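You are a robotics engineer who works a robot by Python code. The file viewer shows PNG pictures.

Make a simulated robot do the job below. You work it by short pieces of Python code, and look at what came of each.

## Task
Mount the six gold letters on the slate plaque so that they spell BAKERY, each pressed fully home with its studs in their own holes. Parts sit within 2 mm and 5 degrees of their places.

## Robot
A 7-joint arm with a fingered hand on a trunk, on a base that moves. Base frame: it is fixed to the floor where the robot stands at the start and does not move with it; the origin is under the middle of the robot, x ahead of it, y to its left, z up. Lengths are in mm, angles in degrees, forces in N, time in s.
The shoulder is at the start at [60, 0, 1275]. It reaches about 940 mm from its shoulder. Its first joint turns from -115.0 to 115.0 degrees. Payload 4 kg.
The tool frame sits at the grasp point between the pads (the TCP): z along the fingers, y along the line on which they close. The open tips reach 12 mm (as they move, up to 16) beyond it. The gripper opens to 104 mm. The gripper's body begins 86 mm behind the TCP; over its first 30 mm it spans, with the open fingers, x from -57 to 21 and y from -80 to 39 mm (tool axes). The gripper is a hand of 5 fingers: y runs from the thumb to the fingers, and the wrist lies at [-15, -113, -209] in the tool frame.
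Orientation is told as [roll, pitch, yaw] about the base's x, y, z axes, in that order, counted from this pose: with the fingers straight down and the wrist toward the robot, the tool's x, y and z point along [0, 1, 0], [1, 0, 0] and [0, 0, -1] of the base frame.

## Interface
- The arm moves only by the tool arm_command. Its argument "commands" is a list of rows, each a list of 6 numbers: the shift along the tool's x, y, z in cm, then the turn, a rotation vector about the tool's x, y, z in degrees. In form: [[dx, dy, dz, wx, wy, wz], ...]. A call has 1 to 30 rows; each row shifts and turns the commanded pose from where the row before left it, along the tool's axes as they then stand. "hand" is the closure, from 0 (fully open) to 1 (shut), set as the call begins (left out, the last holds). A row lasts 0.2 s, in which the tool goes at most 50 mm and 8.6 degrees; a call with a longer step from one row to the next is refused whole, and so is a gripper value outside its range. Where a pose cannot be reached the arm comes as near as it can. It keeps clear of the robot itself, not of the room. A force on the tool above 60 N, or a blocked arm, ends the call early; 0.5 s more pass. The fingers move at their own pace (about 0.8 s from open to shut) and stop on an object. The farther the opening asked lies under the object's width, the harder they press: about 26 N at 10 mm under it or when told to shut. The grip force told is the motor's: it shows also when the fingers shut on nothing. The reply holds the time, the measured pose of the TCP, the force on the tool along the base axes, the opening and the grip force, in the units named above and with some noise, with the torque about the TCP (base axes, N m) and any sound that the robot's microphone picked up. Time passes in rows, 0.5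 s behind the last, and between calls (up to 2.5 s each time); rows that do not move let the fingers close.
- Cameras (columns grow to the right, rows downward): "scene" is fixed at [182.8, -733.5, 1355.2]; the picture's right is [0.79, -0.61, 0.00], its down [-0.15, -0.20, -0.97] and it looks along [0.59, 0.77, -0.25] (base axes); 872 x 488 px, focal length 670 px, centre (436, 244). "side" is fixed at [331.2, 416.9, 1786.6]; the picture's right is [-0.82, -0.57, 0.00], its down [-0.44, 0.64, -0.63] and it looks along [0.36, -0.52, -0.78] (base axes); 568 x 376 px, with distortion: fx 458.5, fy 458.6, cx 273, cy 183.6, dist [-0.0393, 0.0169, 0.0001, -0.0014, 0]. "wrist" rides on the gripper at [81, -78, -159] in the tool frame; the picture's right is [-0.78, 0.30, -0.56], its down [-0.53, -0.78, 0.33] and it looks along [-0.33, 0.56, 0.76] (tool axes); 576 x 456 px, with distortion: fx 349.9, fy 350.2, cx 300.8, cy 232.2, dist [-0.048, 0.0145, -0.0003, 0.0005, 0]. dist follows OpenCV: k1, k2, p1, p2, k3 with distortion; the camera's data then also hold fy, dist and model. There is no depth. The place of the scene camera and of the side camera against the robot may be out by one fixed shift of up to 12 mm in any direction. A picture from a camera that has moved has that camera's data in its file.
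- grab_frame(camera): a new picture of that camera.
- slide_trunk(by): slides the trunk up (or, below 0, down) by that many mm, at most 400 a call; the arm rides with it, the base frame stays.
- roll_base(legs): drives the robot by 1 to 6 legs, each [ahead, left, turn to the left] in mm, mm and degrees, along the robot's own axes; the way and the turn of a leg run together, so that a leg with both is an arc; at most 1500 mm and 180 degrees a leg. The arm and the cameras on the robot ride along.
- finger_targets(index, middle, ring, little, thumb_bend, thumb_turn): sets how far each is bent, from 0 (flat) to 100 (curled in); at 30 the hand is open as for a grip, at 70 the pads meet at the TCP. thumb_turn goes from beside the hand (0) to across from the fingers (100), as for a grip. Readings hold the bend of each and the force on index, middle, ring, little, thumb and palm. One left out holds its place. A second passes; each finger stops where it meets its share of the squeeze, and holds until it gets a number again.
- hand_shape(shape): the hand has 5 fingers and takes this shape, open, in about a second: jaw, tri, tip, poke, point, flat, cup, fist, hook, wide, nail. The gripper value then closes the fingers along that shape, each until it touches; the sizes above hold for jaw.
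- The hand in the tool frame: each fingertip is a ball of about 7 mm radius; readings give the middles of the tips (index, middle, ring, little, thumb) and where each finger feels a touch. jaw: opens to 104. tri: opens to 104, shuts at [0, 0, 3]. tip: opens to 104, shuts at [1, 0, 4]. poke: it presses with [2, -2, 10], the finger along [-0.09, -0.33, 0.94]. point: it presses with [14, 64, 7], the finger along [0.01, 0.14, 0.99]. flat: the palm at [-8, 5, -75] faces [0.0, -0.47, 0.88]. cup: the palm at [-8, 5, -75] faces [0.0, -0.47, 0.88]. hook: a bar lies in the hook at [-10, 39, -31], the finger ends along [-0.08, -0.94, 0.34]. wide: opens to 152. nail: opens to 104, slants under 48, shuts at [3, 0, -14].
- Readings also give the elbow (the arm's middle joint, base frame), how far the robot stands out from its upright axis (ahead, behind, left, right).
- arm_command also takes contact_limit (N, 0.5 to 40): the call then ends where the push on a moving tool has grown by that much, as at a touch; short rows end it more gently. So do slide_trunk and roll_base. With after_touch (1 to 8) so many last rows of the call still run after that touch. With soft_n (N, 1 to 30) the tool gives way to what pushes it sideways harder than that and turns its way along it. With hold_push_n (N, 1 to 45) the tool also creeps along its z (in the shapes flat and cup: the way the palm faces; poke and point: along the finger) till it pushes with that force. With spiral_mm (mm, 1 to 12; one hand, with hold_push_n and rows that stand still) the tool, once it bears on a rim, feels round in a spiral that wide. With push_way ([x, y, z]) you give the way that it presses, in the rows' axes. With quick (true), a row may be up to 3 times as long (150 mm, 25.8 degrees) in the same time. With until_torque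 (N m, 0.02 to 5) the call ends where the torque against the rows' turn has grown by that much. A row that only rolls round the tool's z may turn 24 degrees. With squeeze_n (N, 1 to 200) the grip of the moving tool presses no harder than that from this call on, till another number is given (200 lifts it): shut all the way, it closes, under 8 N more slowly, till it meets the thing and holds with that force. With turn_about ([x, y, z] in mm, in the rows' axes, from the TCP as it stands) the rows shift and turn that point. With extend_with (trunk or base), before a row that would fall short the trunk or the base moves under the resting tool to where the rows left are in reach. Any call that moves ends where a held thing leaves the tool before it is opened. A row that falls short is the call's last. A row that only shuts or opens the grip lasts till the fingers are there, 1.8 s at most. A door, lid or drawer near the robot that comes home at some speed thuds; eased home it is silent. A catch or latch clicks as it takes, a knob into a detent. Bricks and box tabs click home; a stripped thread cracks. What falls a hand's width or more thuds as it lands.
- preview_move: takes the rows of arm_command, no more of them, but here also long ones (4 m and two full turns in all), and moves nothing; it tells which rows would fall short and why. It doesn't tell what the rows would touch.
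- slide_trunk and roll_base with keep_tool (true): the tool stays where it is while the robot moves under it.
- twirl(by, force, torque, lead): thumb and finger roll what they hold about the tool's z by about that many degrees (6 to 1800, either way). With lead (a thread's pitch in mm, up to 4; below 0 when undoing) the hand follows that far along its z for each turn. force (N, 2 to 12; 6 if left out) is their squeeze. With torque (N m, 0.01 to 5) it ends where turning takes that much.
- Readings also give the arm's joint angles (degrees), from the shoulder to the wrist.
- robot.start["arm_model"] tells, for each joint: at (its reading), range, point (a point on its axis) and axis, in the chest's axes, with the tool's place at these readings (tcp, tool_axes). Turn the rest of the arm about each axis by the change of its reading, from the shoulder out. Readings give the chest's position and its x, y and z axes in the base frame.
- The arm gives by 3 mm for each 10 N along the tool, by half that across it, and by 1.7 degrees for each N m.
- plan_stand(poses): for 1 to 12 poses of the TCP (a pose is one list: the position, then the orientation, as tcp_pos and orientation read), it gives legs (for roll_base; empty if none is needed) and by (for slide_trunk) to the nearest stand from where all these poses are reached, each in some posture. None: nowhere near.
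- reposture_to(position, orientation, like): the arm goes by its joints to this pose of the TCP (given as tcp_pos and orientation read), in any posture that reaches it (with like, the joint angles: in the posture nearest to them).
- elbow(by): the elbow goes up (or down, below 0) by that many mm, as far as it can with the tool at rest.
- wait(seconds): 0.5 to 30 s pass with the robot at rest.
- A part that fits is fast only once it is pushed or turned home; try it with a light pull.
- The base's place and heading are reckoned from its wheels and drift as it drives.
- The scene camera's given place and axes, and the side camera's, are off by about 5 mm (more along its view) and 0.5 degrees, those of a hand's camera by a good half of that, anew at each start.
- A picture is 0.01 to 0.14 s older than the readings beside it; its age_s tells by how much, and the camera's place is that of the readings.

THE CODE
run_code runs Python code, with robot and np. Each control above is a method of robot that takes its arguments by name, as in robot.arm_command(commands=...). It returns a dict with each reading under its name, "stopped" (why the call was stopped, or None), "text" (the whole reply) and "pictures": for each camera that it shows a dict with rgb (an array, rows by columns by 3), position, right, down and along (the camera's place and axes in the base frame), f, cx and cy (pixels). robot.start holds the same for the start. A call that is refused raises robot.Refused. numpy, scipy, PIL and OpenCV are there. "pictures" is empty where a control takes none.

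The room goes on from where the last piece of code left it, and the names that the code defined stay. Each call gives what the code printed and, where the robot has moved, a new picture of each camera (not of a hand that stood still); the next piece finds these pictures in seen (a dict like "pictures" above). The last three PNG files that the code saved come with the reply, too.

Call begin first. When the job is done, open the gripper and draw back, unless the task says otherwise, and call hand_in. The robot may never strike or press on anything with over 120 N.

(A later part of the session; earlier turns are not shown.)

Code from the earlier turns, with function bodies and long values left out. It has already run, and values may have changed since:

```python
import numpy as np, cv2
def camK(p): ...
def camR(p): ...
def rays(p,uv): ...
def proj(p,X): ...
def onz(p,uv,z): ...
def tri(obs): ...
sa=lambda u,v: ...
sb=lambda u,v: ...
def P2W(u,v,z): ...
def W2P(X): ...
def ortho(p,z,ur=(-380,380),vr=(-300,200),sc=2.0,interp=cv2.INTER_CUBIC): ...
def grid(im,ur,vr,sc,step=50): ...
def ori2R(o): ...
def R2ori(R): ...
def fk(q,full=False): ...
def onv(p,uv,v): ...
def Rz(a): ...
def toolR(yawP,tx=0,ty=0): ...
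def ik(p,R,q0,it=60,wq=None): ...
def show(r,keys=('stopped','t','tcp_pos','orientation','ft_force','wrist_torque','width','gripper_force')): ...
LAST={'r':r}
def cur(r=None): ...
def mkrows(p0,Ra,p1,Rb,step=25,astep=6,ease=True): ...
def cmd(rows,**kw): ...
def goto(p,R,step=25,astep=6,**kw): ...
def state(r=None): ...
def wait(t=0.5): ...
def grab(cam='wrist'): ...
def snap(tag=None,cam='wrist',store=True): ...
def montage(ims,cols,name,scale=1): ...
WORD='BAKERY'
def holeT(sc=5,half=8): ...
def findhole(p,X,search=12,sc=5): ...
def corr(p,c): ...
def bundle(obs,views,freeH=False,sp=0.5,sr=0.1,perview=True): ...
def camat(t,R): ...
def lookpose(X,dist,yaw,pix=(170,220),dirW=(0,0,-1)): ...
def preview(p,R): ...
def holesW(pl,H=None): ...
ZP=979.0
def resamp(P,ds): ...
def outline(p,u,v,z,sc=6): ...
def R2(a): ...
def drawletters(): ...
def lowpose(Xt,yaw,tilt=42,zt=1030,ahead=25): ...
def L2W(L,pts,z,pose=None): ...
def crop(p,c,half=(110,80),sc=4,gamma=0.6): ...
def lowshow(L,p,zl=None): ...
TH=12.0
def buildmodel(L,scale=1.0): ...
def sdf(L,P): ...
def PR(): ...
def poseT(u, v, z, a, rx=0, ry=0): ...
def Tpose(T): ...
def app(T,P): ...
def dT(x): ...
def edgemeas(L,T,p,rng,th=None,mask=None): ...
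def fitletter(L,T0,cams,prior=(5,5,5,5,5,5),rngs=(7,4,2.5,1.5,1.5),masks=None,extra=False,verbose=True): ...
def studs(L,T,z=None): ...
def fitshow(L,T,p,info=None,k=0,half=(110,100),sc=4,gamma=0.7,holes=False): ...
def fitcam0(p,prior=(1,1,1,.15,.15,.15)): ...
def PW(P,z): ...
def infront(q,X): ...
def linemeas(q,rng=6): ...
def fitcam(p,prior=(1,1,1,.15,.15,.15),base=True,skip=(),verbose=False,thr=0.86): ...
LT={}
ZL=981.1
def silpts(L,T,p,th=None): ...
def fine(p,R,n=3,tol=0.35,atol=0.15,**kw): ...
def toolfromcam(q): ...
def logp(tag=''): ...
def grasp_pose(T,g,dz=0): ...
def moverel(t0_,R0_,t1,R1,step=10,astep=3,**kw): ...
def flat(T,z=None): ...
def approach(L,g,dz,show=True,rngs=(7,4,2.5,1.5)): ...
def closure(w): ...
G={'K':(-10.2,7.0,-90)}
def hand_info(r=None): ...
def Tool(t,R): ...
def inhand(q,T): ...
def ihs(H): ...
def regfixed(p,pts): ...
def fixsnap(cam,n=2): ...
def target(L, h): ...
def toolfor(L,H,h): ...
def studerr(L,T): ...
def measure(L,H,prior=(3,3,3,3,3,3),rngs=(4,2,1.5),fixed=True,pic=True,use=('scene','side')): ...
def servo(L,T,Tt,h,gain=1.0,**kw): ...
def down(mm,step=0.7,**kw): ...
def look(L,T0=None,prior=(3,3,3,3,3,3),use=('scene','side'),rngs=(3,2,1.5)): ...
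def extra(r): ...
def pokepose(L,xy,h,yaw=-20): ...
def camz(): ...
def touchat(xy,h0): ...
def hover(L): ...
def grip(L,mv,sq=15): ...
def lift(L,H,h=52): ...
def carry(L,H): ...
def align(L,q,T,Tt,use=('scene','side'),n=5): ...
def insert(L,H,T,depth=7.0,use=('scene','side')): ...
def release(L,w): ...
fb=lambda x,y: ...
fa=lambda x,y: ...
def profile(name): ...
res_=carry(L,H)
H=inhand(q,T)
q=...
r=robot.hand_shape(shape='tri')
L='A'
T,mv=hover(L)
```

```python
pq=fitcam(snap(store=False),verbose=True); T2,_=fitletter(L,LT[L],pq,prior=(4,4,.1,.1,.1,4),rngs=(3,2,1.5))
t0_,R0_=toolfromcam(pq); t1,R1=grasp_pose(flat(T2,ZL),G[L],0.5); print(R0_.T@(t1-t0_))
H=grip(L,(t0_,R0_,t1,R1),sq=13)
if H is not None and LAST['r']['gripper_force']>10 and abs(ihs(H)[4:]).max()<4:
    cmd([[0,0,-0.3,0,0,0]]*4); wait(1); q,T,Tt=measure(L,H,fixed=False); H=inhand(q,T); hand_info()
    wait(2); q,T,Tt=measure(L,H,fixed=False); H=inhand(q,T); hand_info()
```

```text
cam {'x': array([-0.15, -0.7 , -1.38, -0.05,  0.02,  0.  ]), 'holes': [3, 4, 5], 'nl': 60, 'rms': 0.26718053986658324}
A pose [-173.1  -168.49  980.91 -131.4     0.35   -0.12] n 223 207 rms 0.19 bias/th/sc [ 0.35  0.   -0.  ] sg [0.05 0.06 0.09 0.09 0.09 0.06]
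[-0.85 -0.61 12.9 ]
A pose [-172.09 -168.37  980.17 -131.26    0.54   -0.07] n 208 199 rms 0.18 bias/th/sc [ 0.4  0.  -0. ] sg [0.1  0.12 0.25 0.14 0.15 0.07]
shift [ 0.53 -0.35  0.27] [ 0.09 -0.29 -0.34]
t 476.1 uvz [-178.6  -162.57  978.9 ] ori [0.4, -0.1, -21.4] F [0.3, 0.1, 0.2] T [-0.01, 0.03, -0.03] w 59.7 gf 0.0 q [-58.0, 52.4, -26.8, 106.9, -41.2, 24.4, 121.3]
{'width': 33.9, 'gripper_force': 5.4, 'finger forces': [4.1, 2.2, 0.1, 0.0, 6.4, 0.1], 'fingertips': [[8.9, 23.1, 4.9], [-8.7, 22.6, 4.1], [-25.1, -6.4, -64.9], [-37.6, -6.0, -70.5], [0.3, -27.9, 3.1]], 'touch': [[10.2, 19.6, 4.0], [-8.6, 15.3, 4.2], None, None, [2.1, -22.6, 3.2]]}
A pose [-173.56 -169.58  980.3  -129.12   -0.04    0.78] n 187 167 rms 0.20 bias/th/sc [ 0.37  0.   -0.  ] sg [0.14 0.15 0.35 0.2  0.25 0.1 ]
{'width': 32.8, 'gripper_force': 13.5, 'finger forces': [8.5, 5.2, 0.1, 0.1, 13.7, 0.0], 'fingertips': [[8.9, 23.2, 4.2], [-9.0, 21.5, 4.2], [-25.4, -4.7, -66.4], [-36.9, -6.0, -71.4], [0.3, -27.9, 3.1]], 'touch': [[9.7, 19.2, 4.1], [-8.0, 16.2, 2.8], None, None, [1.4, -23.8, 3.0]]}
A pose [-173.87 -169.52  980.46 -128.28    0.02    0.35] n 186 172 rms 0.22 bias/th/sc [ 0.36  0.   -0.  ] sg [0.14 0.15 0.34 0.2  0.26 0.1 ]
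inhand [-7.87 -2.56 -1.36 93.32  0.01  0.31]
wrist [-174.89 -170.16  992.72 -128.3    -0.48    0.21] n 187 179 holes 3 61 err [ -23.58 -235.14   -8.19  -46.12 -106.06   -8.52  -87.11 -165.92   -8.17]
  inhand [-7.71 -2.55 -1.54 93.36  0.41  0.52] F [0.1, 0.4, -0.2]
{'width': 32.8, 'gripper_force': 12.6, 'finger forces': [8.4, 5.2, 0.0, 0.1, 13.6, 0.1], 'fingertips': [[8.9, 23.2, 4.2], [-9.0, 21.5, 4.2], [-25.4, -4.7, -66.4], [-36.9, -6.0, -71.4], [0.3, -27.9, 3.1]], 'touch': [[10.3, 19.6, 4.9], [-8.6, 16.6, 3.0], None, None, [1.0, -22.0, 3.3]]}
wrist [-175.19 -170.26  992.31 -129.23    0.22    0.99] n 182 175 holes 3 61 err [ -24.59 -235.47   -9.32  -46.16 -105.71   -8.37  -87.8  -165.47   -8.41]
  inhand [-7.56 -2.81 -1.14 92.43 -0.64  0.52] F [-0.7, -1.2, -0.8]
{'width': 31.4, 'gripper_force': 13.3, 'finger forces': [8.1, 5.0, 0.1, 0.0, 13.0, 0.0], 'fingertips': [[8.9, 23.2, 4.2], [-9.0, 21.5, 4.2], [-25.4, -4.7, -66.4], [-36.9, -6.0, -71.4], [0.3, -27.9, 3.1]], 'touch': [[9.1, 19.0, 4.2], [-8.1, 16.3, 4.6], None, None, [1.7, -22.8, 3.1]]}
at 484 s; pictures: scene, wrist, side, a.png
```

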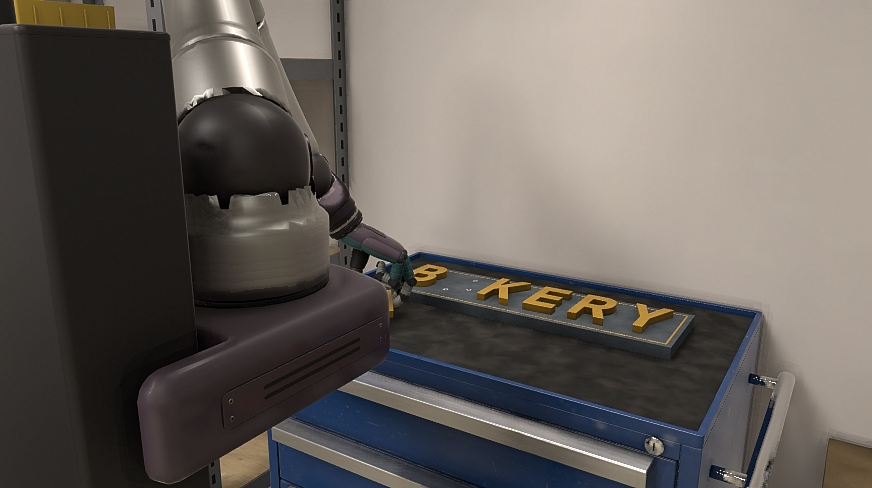

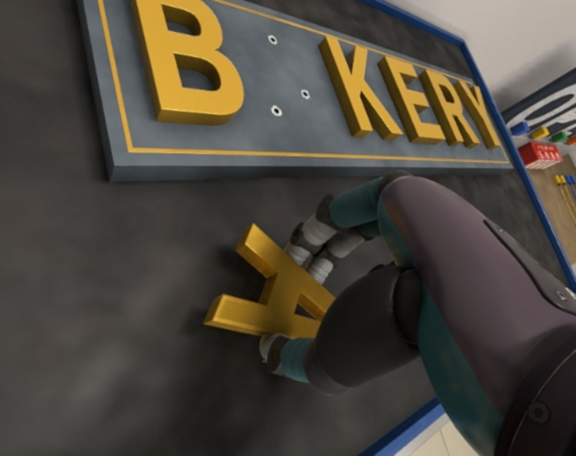

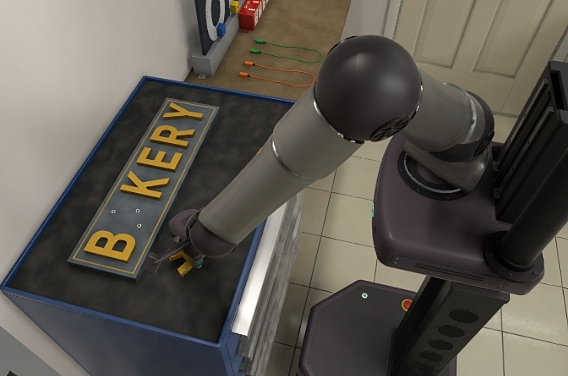

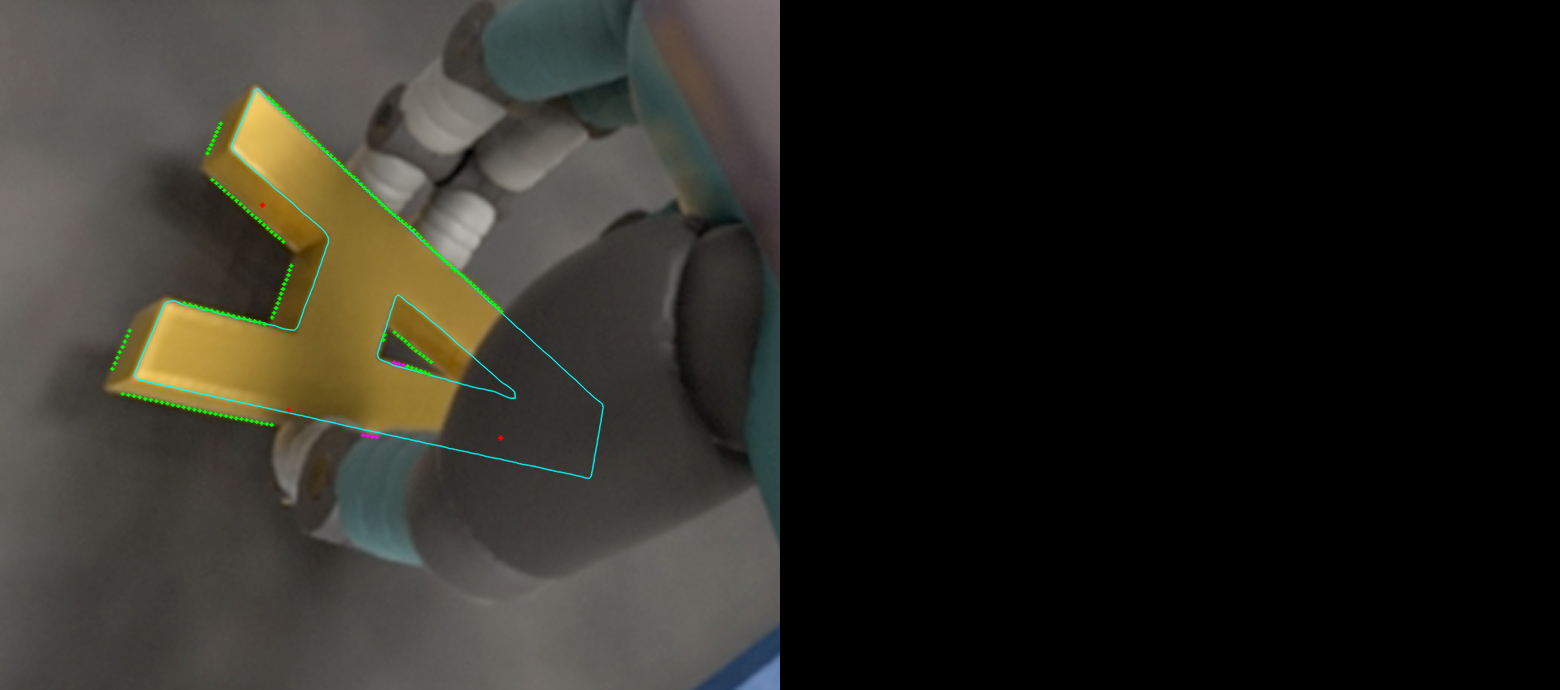

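```python
wait(2); q,T,Tt=measure(L,H,fixed=False); H2_=inhand(q,T); hand_info()
if np.linalg.norm(ihs(H2_)[:3]-ihs(H)[:3])<1.0:
    H=H2_; down(-46,step=8)
    goto(P2W(-150,-110,1040),toolR(25),step=15,astep=4); state(); hand_info()
    res_=carry(L,H)
    if res_:
        q,T,Tt=align(L,*res_); H=inhand(q,T)
```

```text
wrist [-175.15 -170.23  992.2  -129.2     0.32    1.01] n 183 176 holes 3 61 err [ -24.54 -235.39   -9.49  -46.14 -105.65   -8.42  -87.76 -165.42   -8.52]
  inhand [-7.57 -2.77 -1.02 92.47 -0.73  0.45] F [-0.6, 0.6, 0.0]
{'width': 31.4, 'gripper_force': 12.6, 'finger forces': [8.1, 5.0, 0.1, 0.0, 13.0, 0.0], 'fingertips': [[8.9, 23.2, 4.2], [-9.0, 21.5, 4.2], [-25.4, -4.7, -66.4], [-36.9, -6.0, -71.4], [0.3, -27.9, 3.1]], 'touch': [[9.3, 19.6, 4.2], [-7.8, 16.9, 4.4], None, None, [2.5, -22.7, 2.8]]}
t 492.3 uvz [-151.25 -108.39 1040.8 ] ori [0.0, 0.2, 45.1] F [0.5, 0.5, -0.7] T [0.02, 0.0, -0.03] w 30.9 gf 13.1 q [-53.1, 51.2, -50.6, 111.8, -68.1, -37.1, 81.5]
{'width': 30.9, 'gripper_force': 13.1, 'finger forces': [7.8, 5.3, 0.1, 0.0, 12.9, 0.0], 'fingertips': [[8.9, 23.2, 4.2], [-7.6, 20.7, 3.6], [-25.4, -4.7, -66.4], [-36.9, -6.0, -71.4], [0.3, -27.9, 3.1]], 'touch': [[10.0, 19.3, 3.3], [-6.4, 16.4, 5.1], None, None, [1.7, -22.9, 2.6]]}
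every row is in reach
t 497.6 uvz [-122.84   -8.02 1020.8 ] ori [-0.5, -0.5, 107.8] F [-0.4, 0.0, -0.5] T [0.0, 0.05, 0.03] w 31.1 gf 13.4 q [-23.4, 70.2, -45.4, 65.6, -95.4, -79.8, 56.6]
{'width': 31.1, 'gripper_force': 13.4, 'finger forces': [7.8, 5.2, 0.0, 0.0, 12.9, 0.0], 'fingertips': [[8.9, 23.2, 4.2], [-7.6, 20.7, 3.6], [-25.4, -4.7, -66.4], [-36.9, -6.0, -71.4], [0.3, -27.9, 3.1]], 'touch': [[10.0, 18.9, 4.5], [-6.6, 16.3, 3.6], None, None, [1.2, -22.8, 3.4]]}
elbow [-130.53 -284.45] 1390.9
wrist [-121.02   -0.26 1020.77    0.74   -0.1     1.33] n 166 146 holes 1 50 err [-2.06 -0.3  19.72 -1.14 -0.55 20.29 -1.41 -0.1  19.44]
joint [-121.03   -0.24 1020.84    0.62    0.05    0.7 ] [165, 166, 52] 347 err [-1.74 -0.22 19.88 -0.97 -0.43 20.05 -1.19 -0.05 19.64]
  inhand [-7.11 -2.48 -0.9  93.02 -0.52 -0.21] F [-0.4, 0.0, -0.5]
wrist [-119.73    0.75 1006.85    0.7     0.4     0.78] n 179 158 holes 0 48 err [-0.51  0.9   6.14  0.34  0.66  5.91  0.09  1.09  5.58]
joint [-119.72    0.76 1006.94    0.54    0.66    0.25] [180, 167, 75] 365 err [-0.2   1.01  6.4   0.47  0.83  5.68  0.28  1.16  5.76]
  inhand [-7.55 -2.43 -1.05 93.45 -0.03 -0.27] F [-0.3, -0.8, -0.3]
wrist [-119.77    0.19 1004.92    0.22    0.06    0.21] n 179 157 holes 0 50 err [-0.01  0.22  3.96  0.26  0.14  3.96  0.19  0.28  3.85]
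joint [-119.93    0.34 1004.69    0.06    0.46   -0.28] [179, 165, 78] 374 err [0.13 0.51 4.01 0.21 0.49 3.35 0.19 0.53 3.68]
  inhand [-7.53 -2.46 -1.2  93.4   0.26 -0.07] F [0.5, -0.4, -0.8]
wrist [-119.46   -0.46 1004.55    0.14   -0.01    0.03] n 180 156 holes 0 49 err [ 0.43 -0.46  3.54  0.6  -0.51  3.56  0.55 -0.43  3.54]
joint [-119.48   -0.44 1004.65   -0.1     0.59   -0.47] [177, 166, 77] 375 err [ 0.77 -0.22  4.06  0.65 -0.18  3.18  0.68 -0.24  3.67]
  inhand [-7.36 -2.68 -1.7  93.31  0.45  0.06] F [-0.6, 0.0, -0.1]
wrist [-120.21   -0.26 1003.13    0.15   -0.21    0.45] n 181 159 holes 0 49 err [-0.49 -0.34  1.98 -0.31 -0.39  2.4  -0.36 -0.3   2.05]
joint [-120.33   -0.13 1003.03   -0.1     0.22   -0.37] [178, 166, 78] 375 err [-0.11 -0.04  2.18 -0.24 -0.01  1.78 -0.2  -0.07  2.09]
  inhand [-7.43 -2.58 -1.55 93.3   0.32  0.37] F [-0.2, 0.6, -0.9]
at 501 s; pictures: scene, wrist, side, a.png
```

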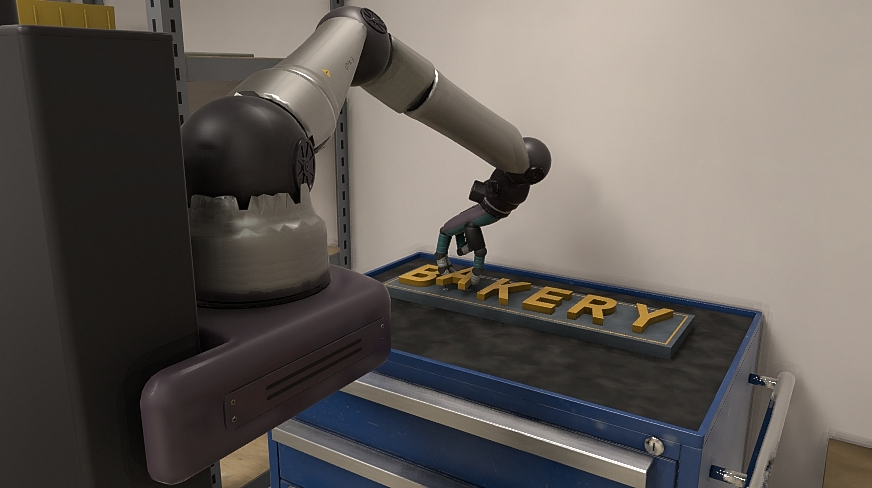

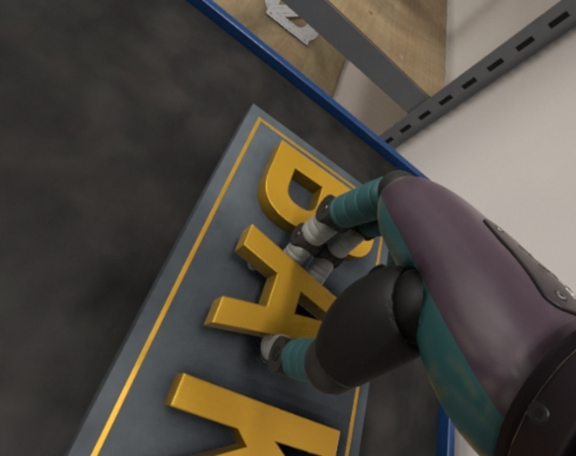

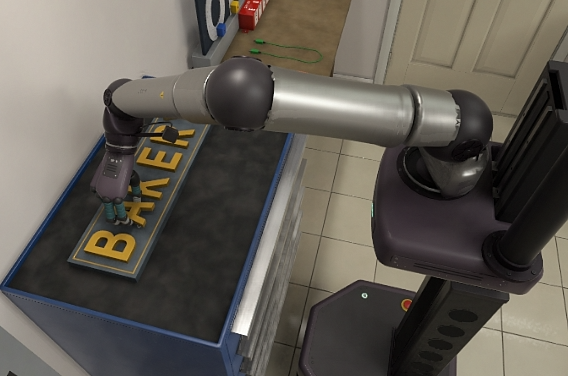

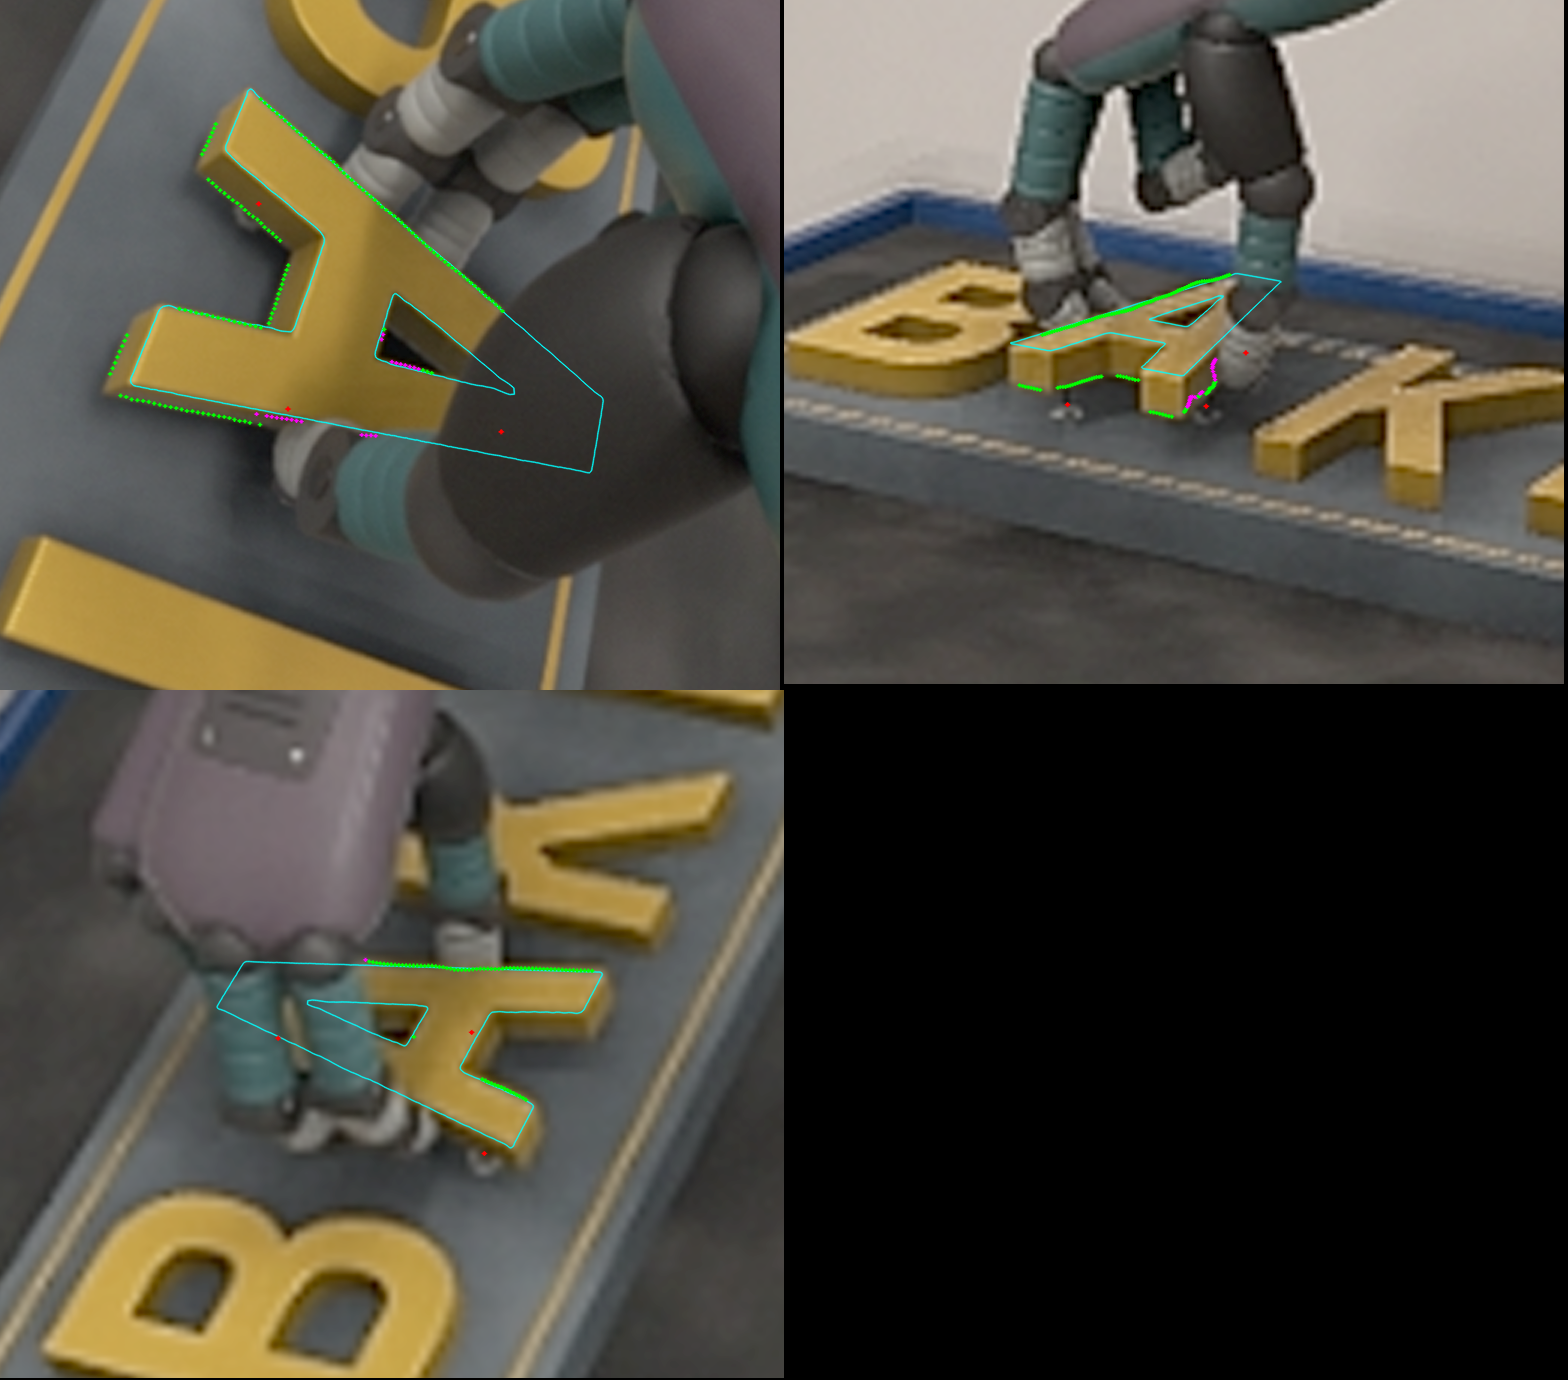

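```python
q,T,Tt=insert(L,H,T,6.0); H=inhand(q,T)
if studerr(L,T)[:,2].max()<-4: q,T=release(L,49)
```

```text
force [0.05, -0.29, -0.31] []
t 504.7 uvz [-122.45   -6.67  994.3 ] ori [0.1, 0.0, 106.8] F [-0.1, 0.0, -0.9] T [0.0, 0.03, -0.03] w 30.7 gf 12.8 q [-23.0, 72.9, -44.5, 64.7, -94.5, -78.0, 56.7]
{'width': 30.7, 'gripper_force': 12.8, 'finger forces': [8.2, 4.8, 0.0, 0.1, 13.1, 0.0], 'fingertips': [[8.9, 23.2, 4.2], [-10.1, 21.2, 4.1], [-25.4, -4.7, -66.4], [-36.9, -6.0, -71.4], [-1.2, -28.2, 2.4]], 'touch': [[9.2, 19.1, 3.8], [-9.4, 15.1, 5.1], None, None, [-0.5, -22.7, 2.7]]}
wrist [-120.92    0.61  994.48    0.3    -0.64    0.79] n 176 156 holes 0 48 err [-1.44  0.37 -6.96 -1.06  0.27 -5.91 -1.17  0.45 -6.61]
joint [-120.74    0.39  995.37   -0.42   -0.26   -1.69] [178, 177, 78] 366 err [ 0.2   0.29 -5.79 -0.31  0.44 -6.08 -0.18  0.18 -5.13]
  inhand [-7.84 -2.1  -1.23 93.    0.11  1.63] F [-0.1, 0.0, -0.9]
{'width': 48.8, 'gripper_force': 0.1, 'finger forces': [0.0, 0.0, 0.0, 0.1, 0.0, 0.0], 'fingertips': [[9.2, 31.5, 3.6], [-8.8, 32.1, 4.3], [-25.1, -7.8, -56.6], [-35.9, -8.0, -62.2], [0.9, -33.2, 2.3]]}
[]
t 508.7 uvz [-120.49   -7.71 1025.1 ] ori [0.1, 0.0, 106.8] F [0.7, 0.4, -0.3] T [0.02, 0.01, 0.02] w 48.8 gf 0.0 q [-23.6, 69.7, -45.7, 65.5, -96.0, -79.9, 58.4]
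A wrist [-121.39    0.37  989.43    0.35   -0.03    1.8 ] n 168 159 holes 0 50 err [ -2.33   0.36 -11.57  -1.89   0.24 -10.92  -2.03   0.45 -12.02]
A joint [-121.16   -0.16  991.27   -0.3    -0.28   -2.42] [194, 239, 99] 453 err [ -0.02  -0.27  -9.9   -0.37  -0.17 -10.42  -0.3   -0.35  -9.03]
at 509 s; pictures: scene, wrist, side, a.png
```

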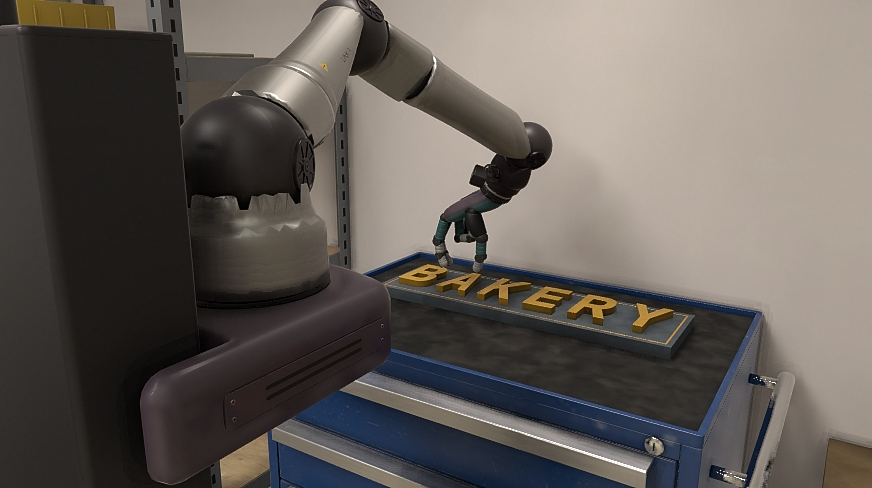

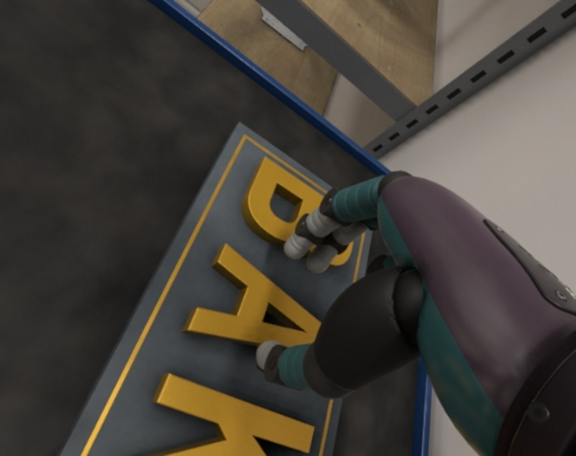

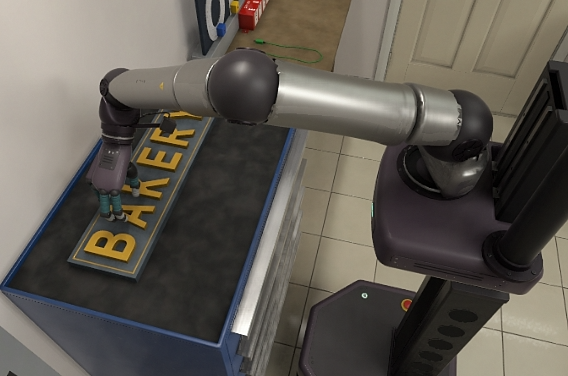

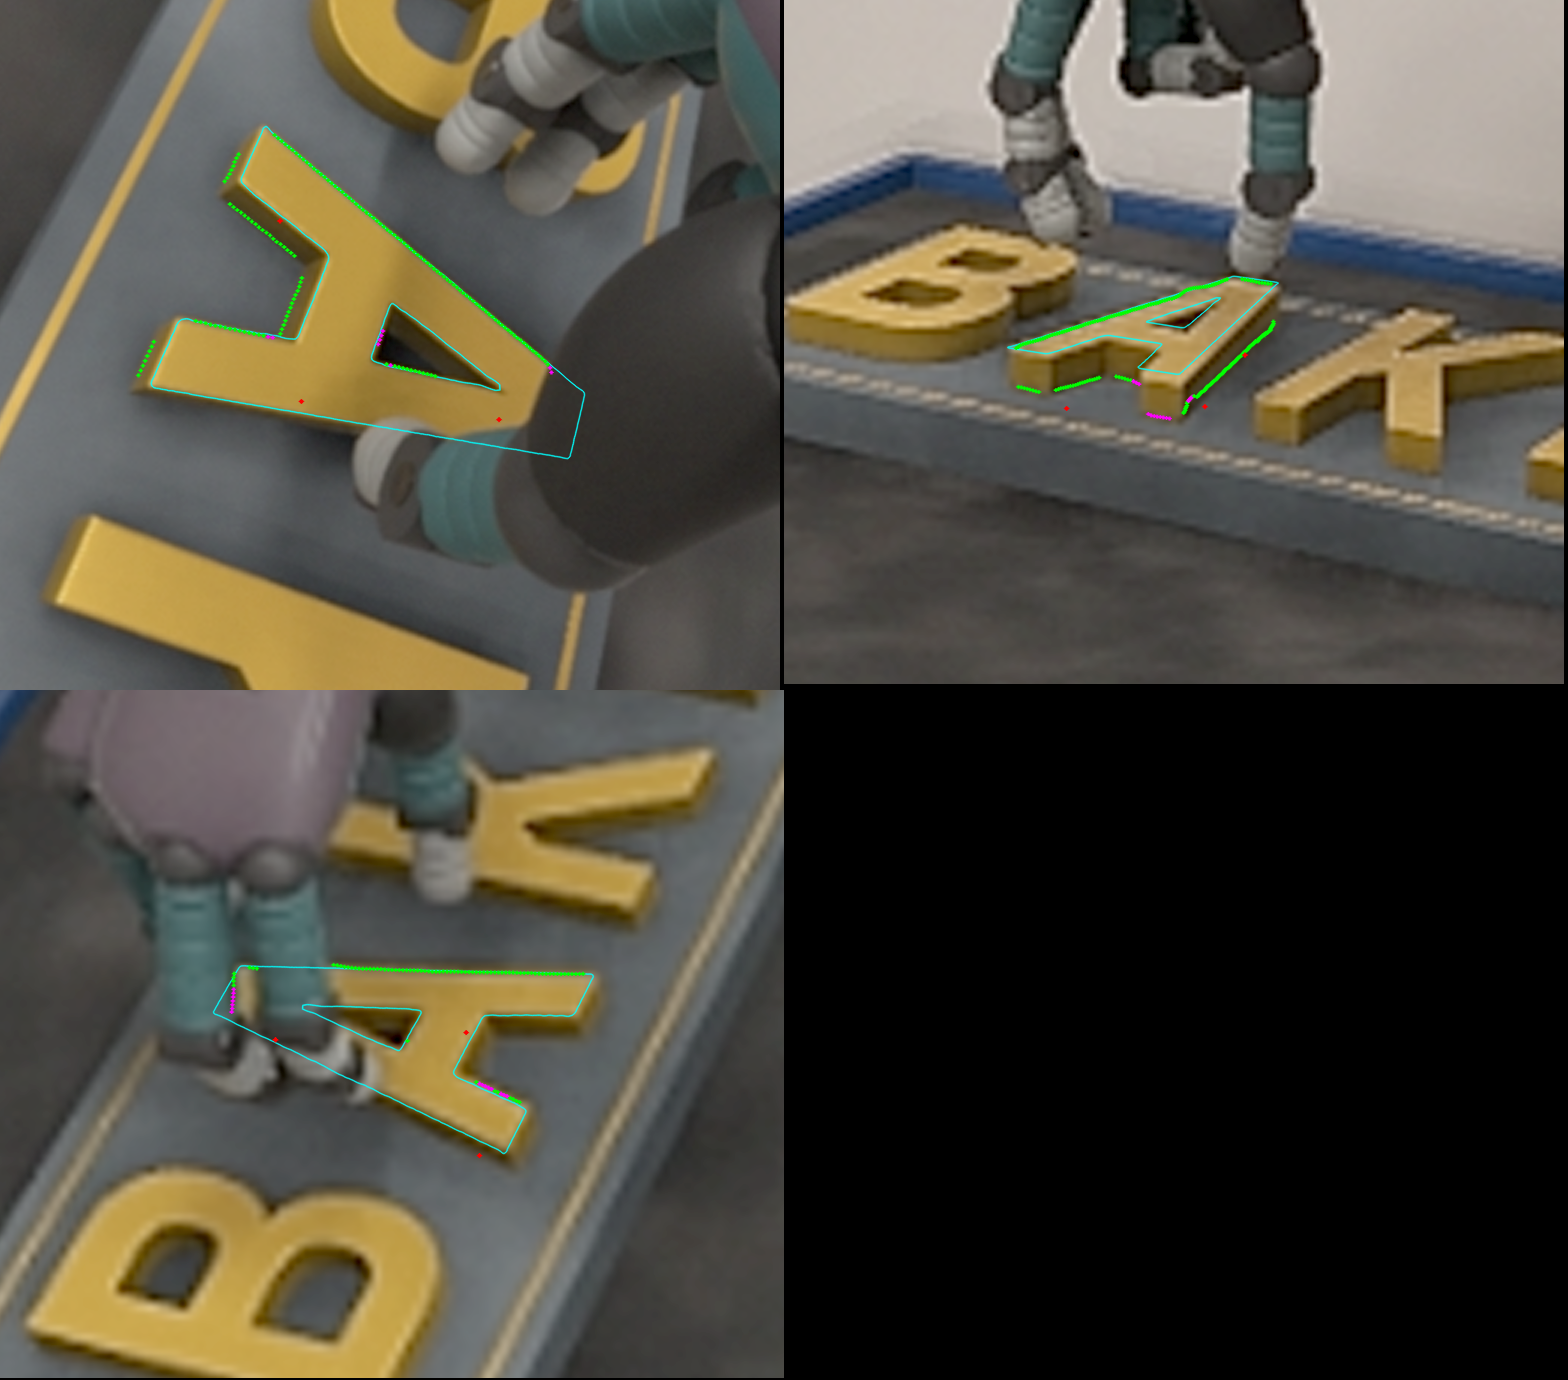

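```python
goto(cur()[0]+[0,0,35],cur()[1]); goto(P2W(-150,-30,1060),toolR(0))
r=robot.hand_shape(shape='poke'); LAST['r']=r; wait(1); hand_info(); state()
def pokepose(L,xy,h,yaw=0):
    R=toolR(yaw); X=app(target(L,-10),[xy[0],xy[1],h]); return X-R@np.array([3,1.5,11.]),R
PP={'B':(-6,2),'A':(0,-14.5),'K':(-8,3),'E':(-8,0.7),'R':(-8,-3),'Y':(0,0)}
def press(L,xy,F=21,yaw=0):
    t,R=pokepose(L,xy,7,yaw); goto(t+[0,0,14],R)
    q=fitcam(snap(store=False)); t0_,R0_=toolfromcam(q); moverel(t0_,R0_,t,R,5,2)
    r=down(12,step=1,contact_limit=3); log=[]; snd=extra(r)[1:]
    if not r['stopped']: print('no contact'); down(-20,step=4); return
    for i in range(7):
        r=down(2,step=0.7); r2=wait(); snd+=extra(r)+extra(r2)
        log.append((r2['mean force'][2],float(camz()[0][2].round(1))))
        if r2['mean force'][2]>F: break
    p=snap(store=False); print(L,xy,log,snd,'at',camz()[0])
    down(-10,step=1.5); down(-16,step=5)
    return p['rgb'][200:400,180:400]
ims=[press(L_,PP[L_]) for L_ in WORD]
montage([i for i in ims if i is not None],3,'a.png',2.5)
```

```text
{'width': 0.0, 'gripper_force': 0.1, 'finger forces': [0.0, 0.0, 0.1, 0.0, 0.1, 0.1], 'fingertips': [[3.3, -1.5, 2.0], [-8.8, -4.5, -47.4], [-25.1, -6.8, -55.7], [-36.8, -9.6, -62.4], [6.0, -3.4, -41.4]]}
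t 516.0 uvz [-151.5  -30.8 1061.8] ori [0.1, 0.2, 20.8] F [0.6, 0.2, -0.3] T [-0.02, 0.02, -0.01] w 0.0 gf 0.1 q [-56.4, 59.4, -58.2, 97.1, -90.7, -28.2, 133.1]
STOP: stopped in row 8: the force on the tool changed by as much as was asked; the commanded pose now lies on the row's line, as far along as the tool got
B (-6, 2) [(3.8, 1003.3), (6.14, 1003.1), (9.19, 1002.0), (10.5, 1000.8), (13.6, 1000.1), (17.46, 999.9), (19.06, 999.6)] ["stopped in row 8: the force on the tool changed by as much as was asked; the commanded pose now lies on the row's line, as far along as the tool got"] at [-201.37    4.65  999.64]
STOP: stopped in row 10: the force on the tool changed by as much as was asked; the commanded pose now lies on the row's line, as far along as the tool got
A (0, -14.5) [(5.83, 1003.4), (9.65, 1003.0), (13.09, 1002.7), (15.74, 1001.8), (21.3, 1002.5)] ["stopped in row 10: the force on the tool changed by as much as was asked; the commanded pose now lies on the row's line, as far along as the tool got"] at [-117.55  -14.62 1002.49]
STOP: stopped in row 10: the force on the tool changed by as much as was asked; the commanded pose now lies on the row's line, as far along as the tool got
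K (-8, 3) [(4.01, 1002.3), (8.23, 1002.7), (11.39, 1002.7), (15.96, 1003.0), (18.13, 1001.9), (21.15, 1001.1)] [] at [ -42.77    4.05 1001.13]
STOP: stopped in row 10: the force on the tool changed by as much as was asked; the commanded pose now lies on the row's line, as far along as the tool got
E (-8, 0.7) [(6.18, 1003.1), (10.31, 1003.0), (14.35, 1002.6), (16.93, 1002.1), (15.77, 999.9), (21.52, 1000.0)] ["stopped in row 10: the force on the tool changed by as much as was asked; the commanded pose now lies on the row's line, as far along as the tool got"] at [ 36.21  -0.13 999.99]
goto err [ 0.15  3.31 -0.2 ] 0.3054683140427041
STOP: stopped in row 10: the force on the tool changed by as much as was asked; the commanded pose now lies on the row's line, as far along as the tool got
R (-8, -3) [(4.5, 1002.5), (9.81, 1002.8), (12.55, 1003.0), (17.42, 1002.8), (20.73, 1002.8), (24.19, 1002.3)] ["stopped in row 10: the force on the tool changed by as much as was asked; the commanded pose now lies on the row's line, as far along as the tool got"] at [ 114.76   -1.92 1002.34]
STOP: stopped in row 9: the force on the tool changed by as much as was asked; the commanded pose now lies on the row's line, as far along as the tool got
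Y (0, 0) [(5.68, 1003.1), (7.8, 1002.3), (13.17, 1002.8), (17.45, 1002.8), (20.85, 1002.7), (24.25, 1002.2)] ["stopped in row 9: the force on the tool changed by as much as was asked; the commanded pose now lies on the row's line, as far along as the tool got"] at [ 204.33   -0.43 1002.17]
at 624 s; pictures: scene, wrist, side, a.png
```

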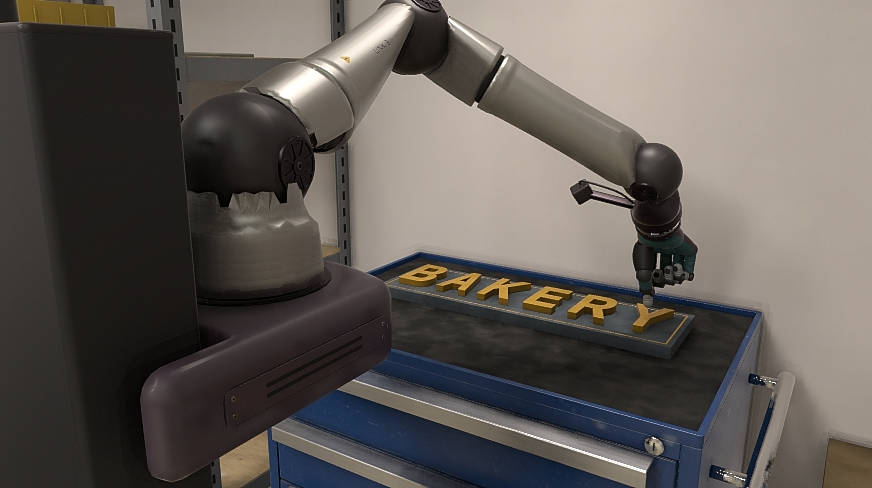

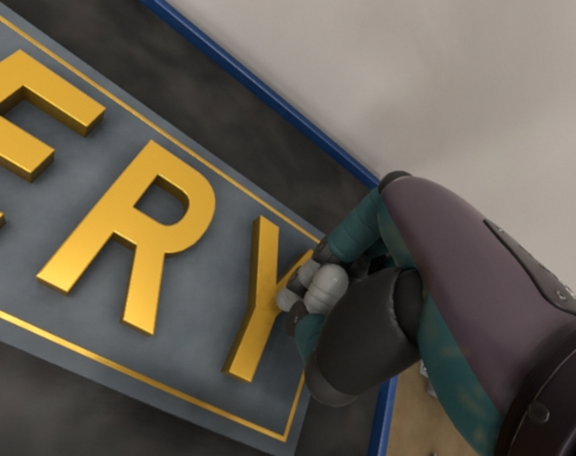

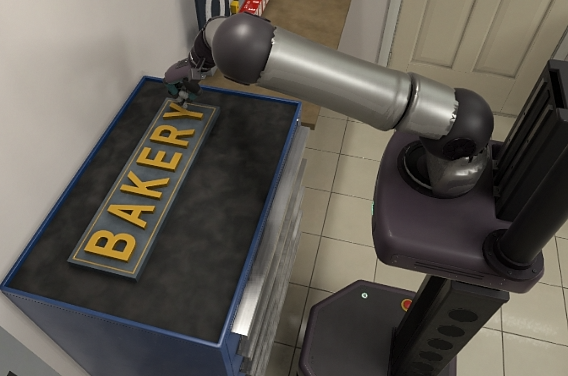

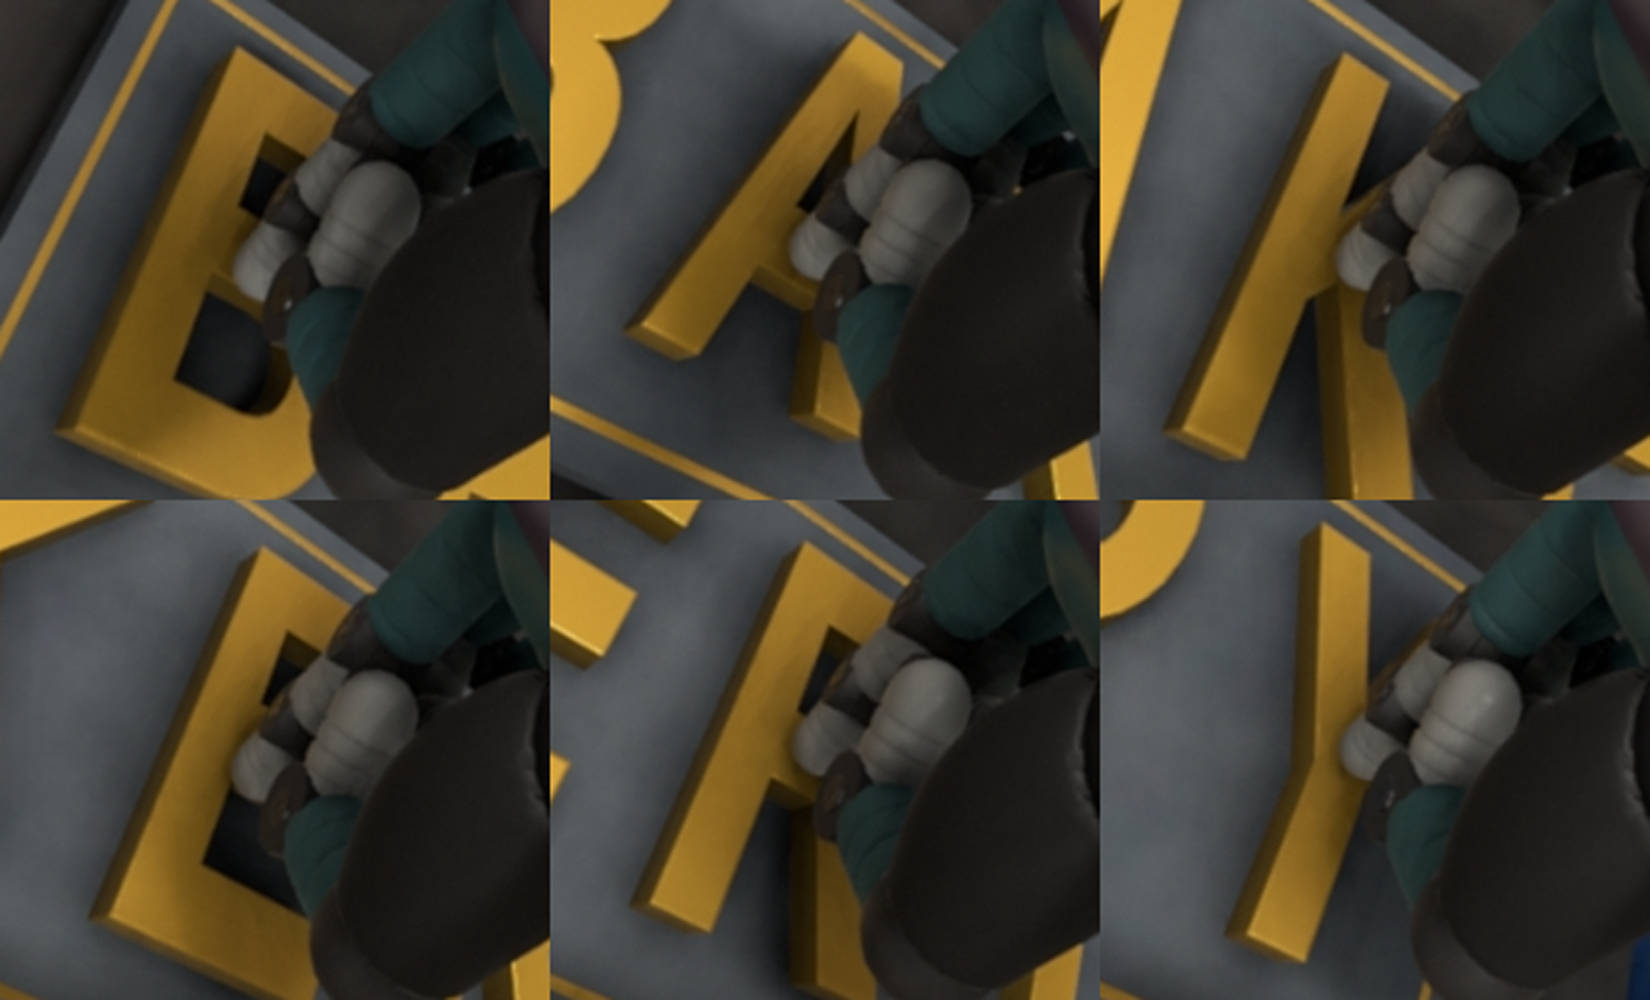

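```python
goto(cur()[0]+[0,0,40],cur()[1])
FIN=[]
for (u,v,z,yw) in [(250,0,1070,0),(130,0,1070,0),(10,0,1070,0),(-110,0,1070,0),(-130,30,1060,60),(10,30,1060,60),(150,30,1060,60)]:
    goto(P2W(u,v,z),toolR(yw)); wait(); FIN.append(fitcam(snap(store=False)))
LOWF=[]
for u in (170,20,-140):
    t,R=lowpose(P2W(u,20,0),35,tilt=40,zt=1050,ahead=-10)
    if u==170: goto(t+[0,0,40],R)
    goto(t,R); wait(); LOWF.append(fitcam(snap(store=False)))
state()
cs=[fixsnap('scene',3)]
for L in WORD:
    T0=target(L,-10); cams=[p for p in FIN+LOWF if infront(p,T0[:3,3][None])[0] and np.linalg.norm(T0[:3,3]-p['position'])<330 and len(edgemeas(L,T0,p,2.5)[0])>120]
    T,info=fitletter(L,T0,cams,rngs=(2.5,1.5,1.2),verbose=False); pz=Tpose(T)
    print(L,len(cams),'du,dv',pz[:2]-[-200+80*WORD.index(L),0],'gap',round(pz[2]-ZP-TH,2),'yaw,tilt',pz[3:],info['n'],info['inl'],'studs',studerr(L,T)[:,2])
montage([p['rgb'] for p in LOWF+FIN[:3]],3,'a.png')
```

```text
t 650.8 uvz [-138.1    30.34 1047.7 ] ori [-30.9, -26.4, 62.5] F [-0.5, 0.0, -0.6] T [0.02, -0.03, -0.03] w 0.0 gf 0.0 q [-35.2, 58.4, -30.2, 102.4, -9.3, -48.3, 1.4]
B 3 du,dv [-0.09  0.32] gap 0.16 yaw,tilt [0.02 0.05 0.08] 912 866 studs [-9.79 -9.83 -9.87]
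A 6 du,dv [0.04 1.78] gap -1.35 yaw,tilt [-0.2  -0.23 -1.82] 1175 761 studs [-11.5  -11.86 -10.83]
K 5 du,dv [-0.19  0.38] gap 0.68 yaw,tilt [ 0.1  -0.14  0.23] 1168 602 studs [-9.24 -9.48 -9.28]
E 6 du,dv [0.05 0.37] gap -0.15 yaw,tilt [ 0.05  0.25 -0.11] 1588 1029 studs [-10.04 -10.34 -10.12]
R 4 du,dv [0.01 0.29] gap 0.44 yaw,tilt [-0.1  -0.36 -1.1 ] 1151 883 studs [-10.13  -9.69  -9.24]
Y 3 du,dv [0.72 0.53] gap -0.08 yaw,tilt [ 0.01 -0.39  0.03] 545 491 studs [-10.34 -10.36  -9.8 ]
at 651 s; pictures: scene, wrist, side, a.png
```

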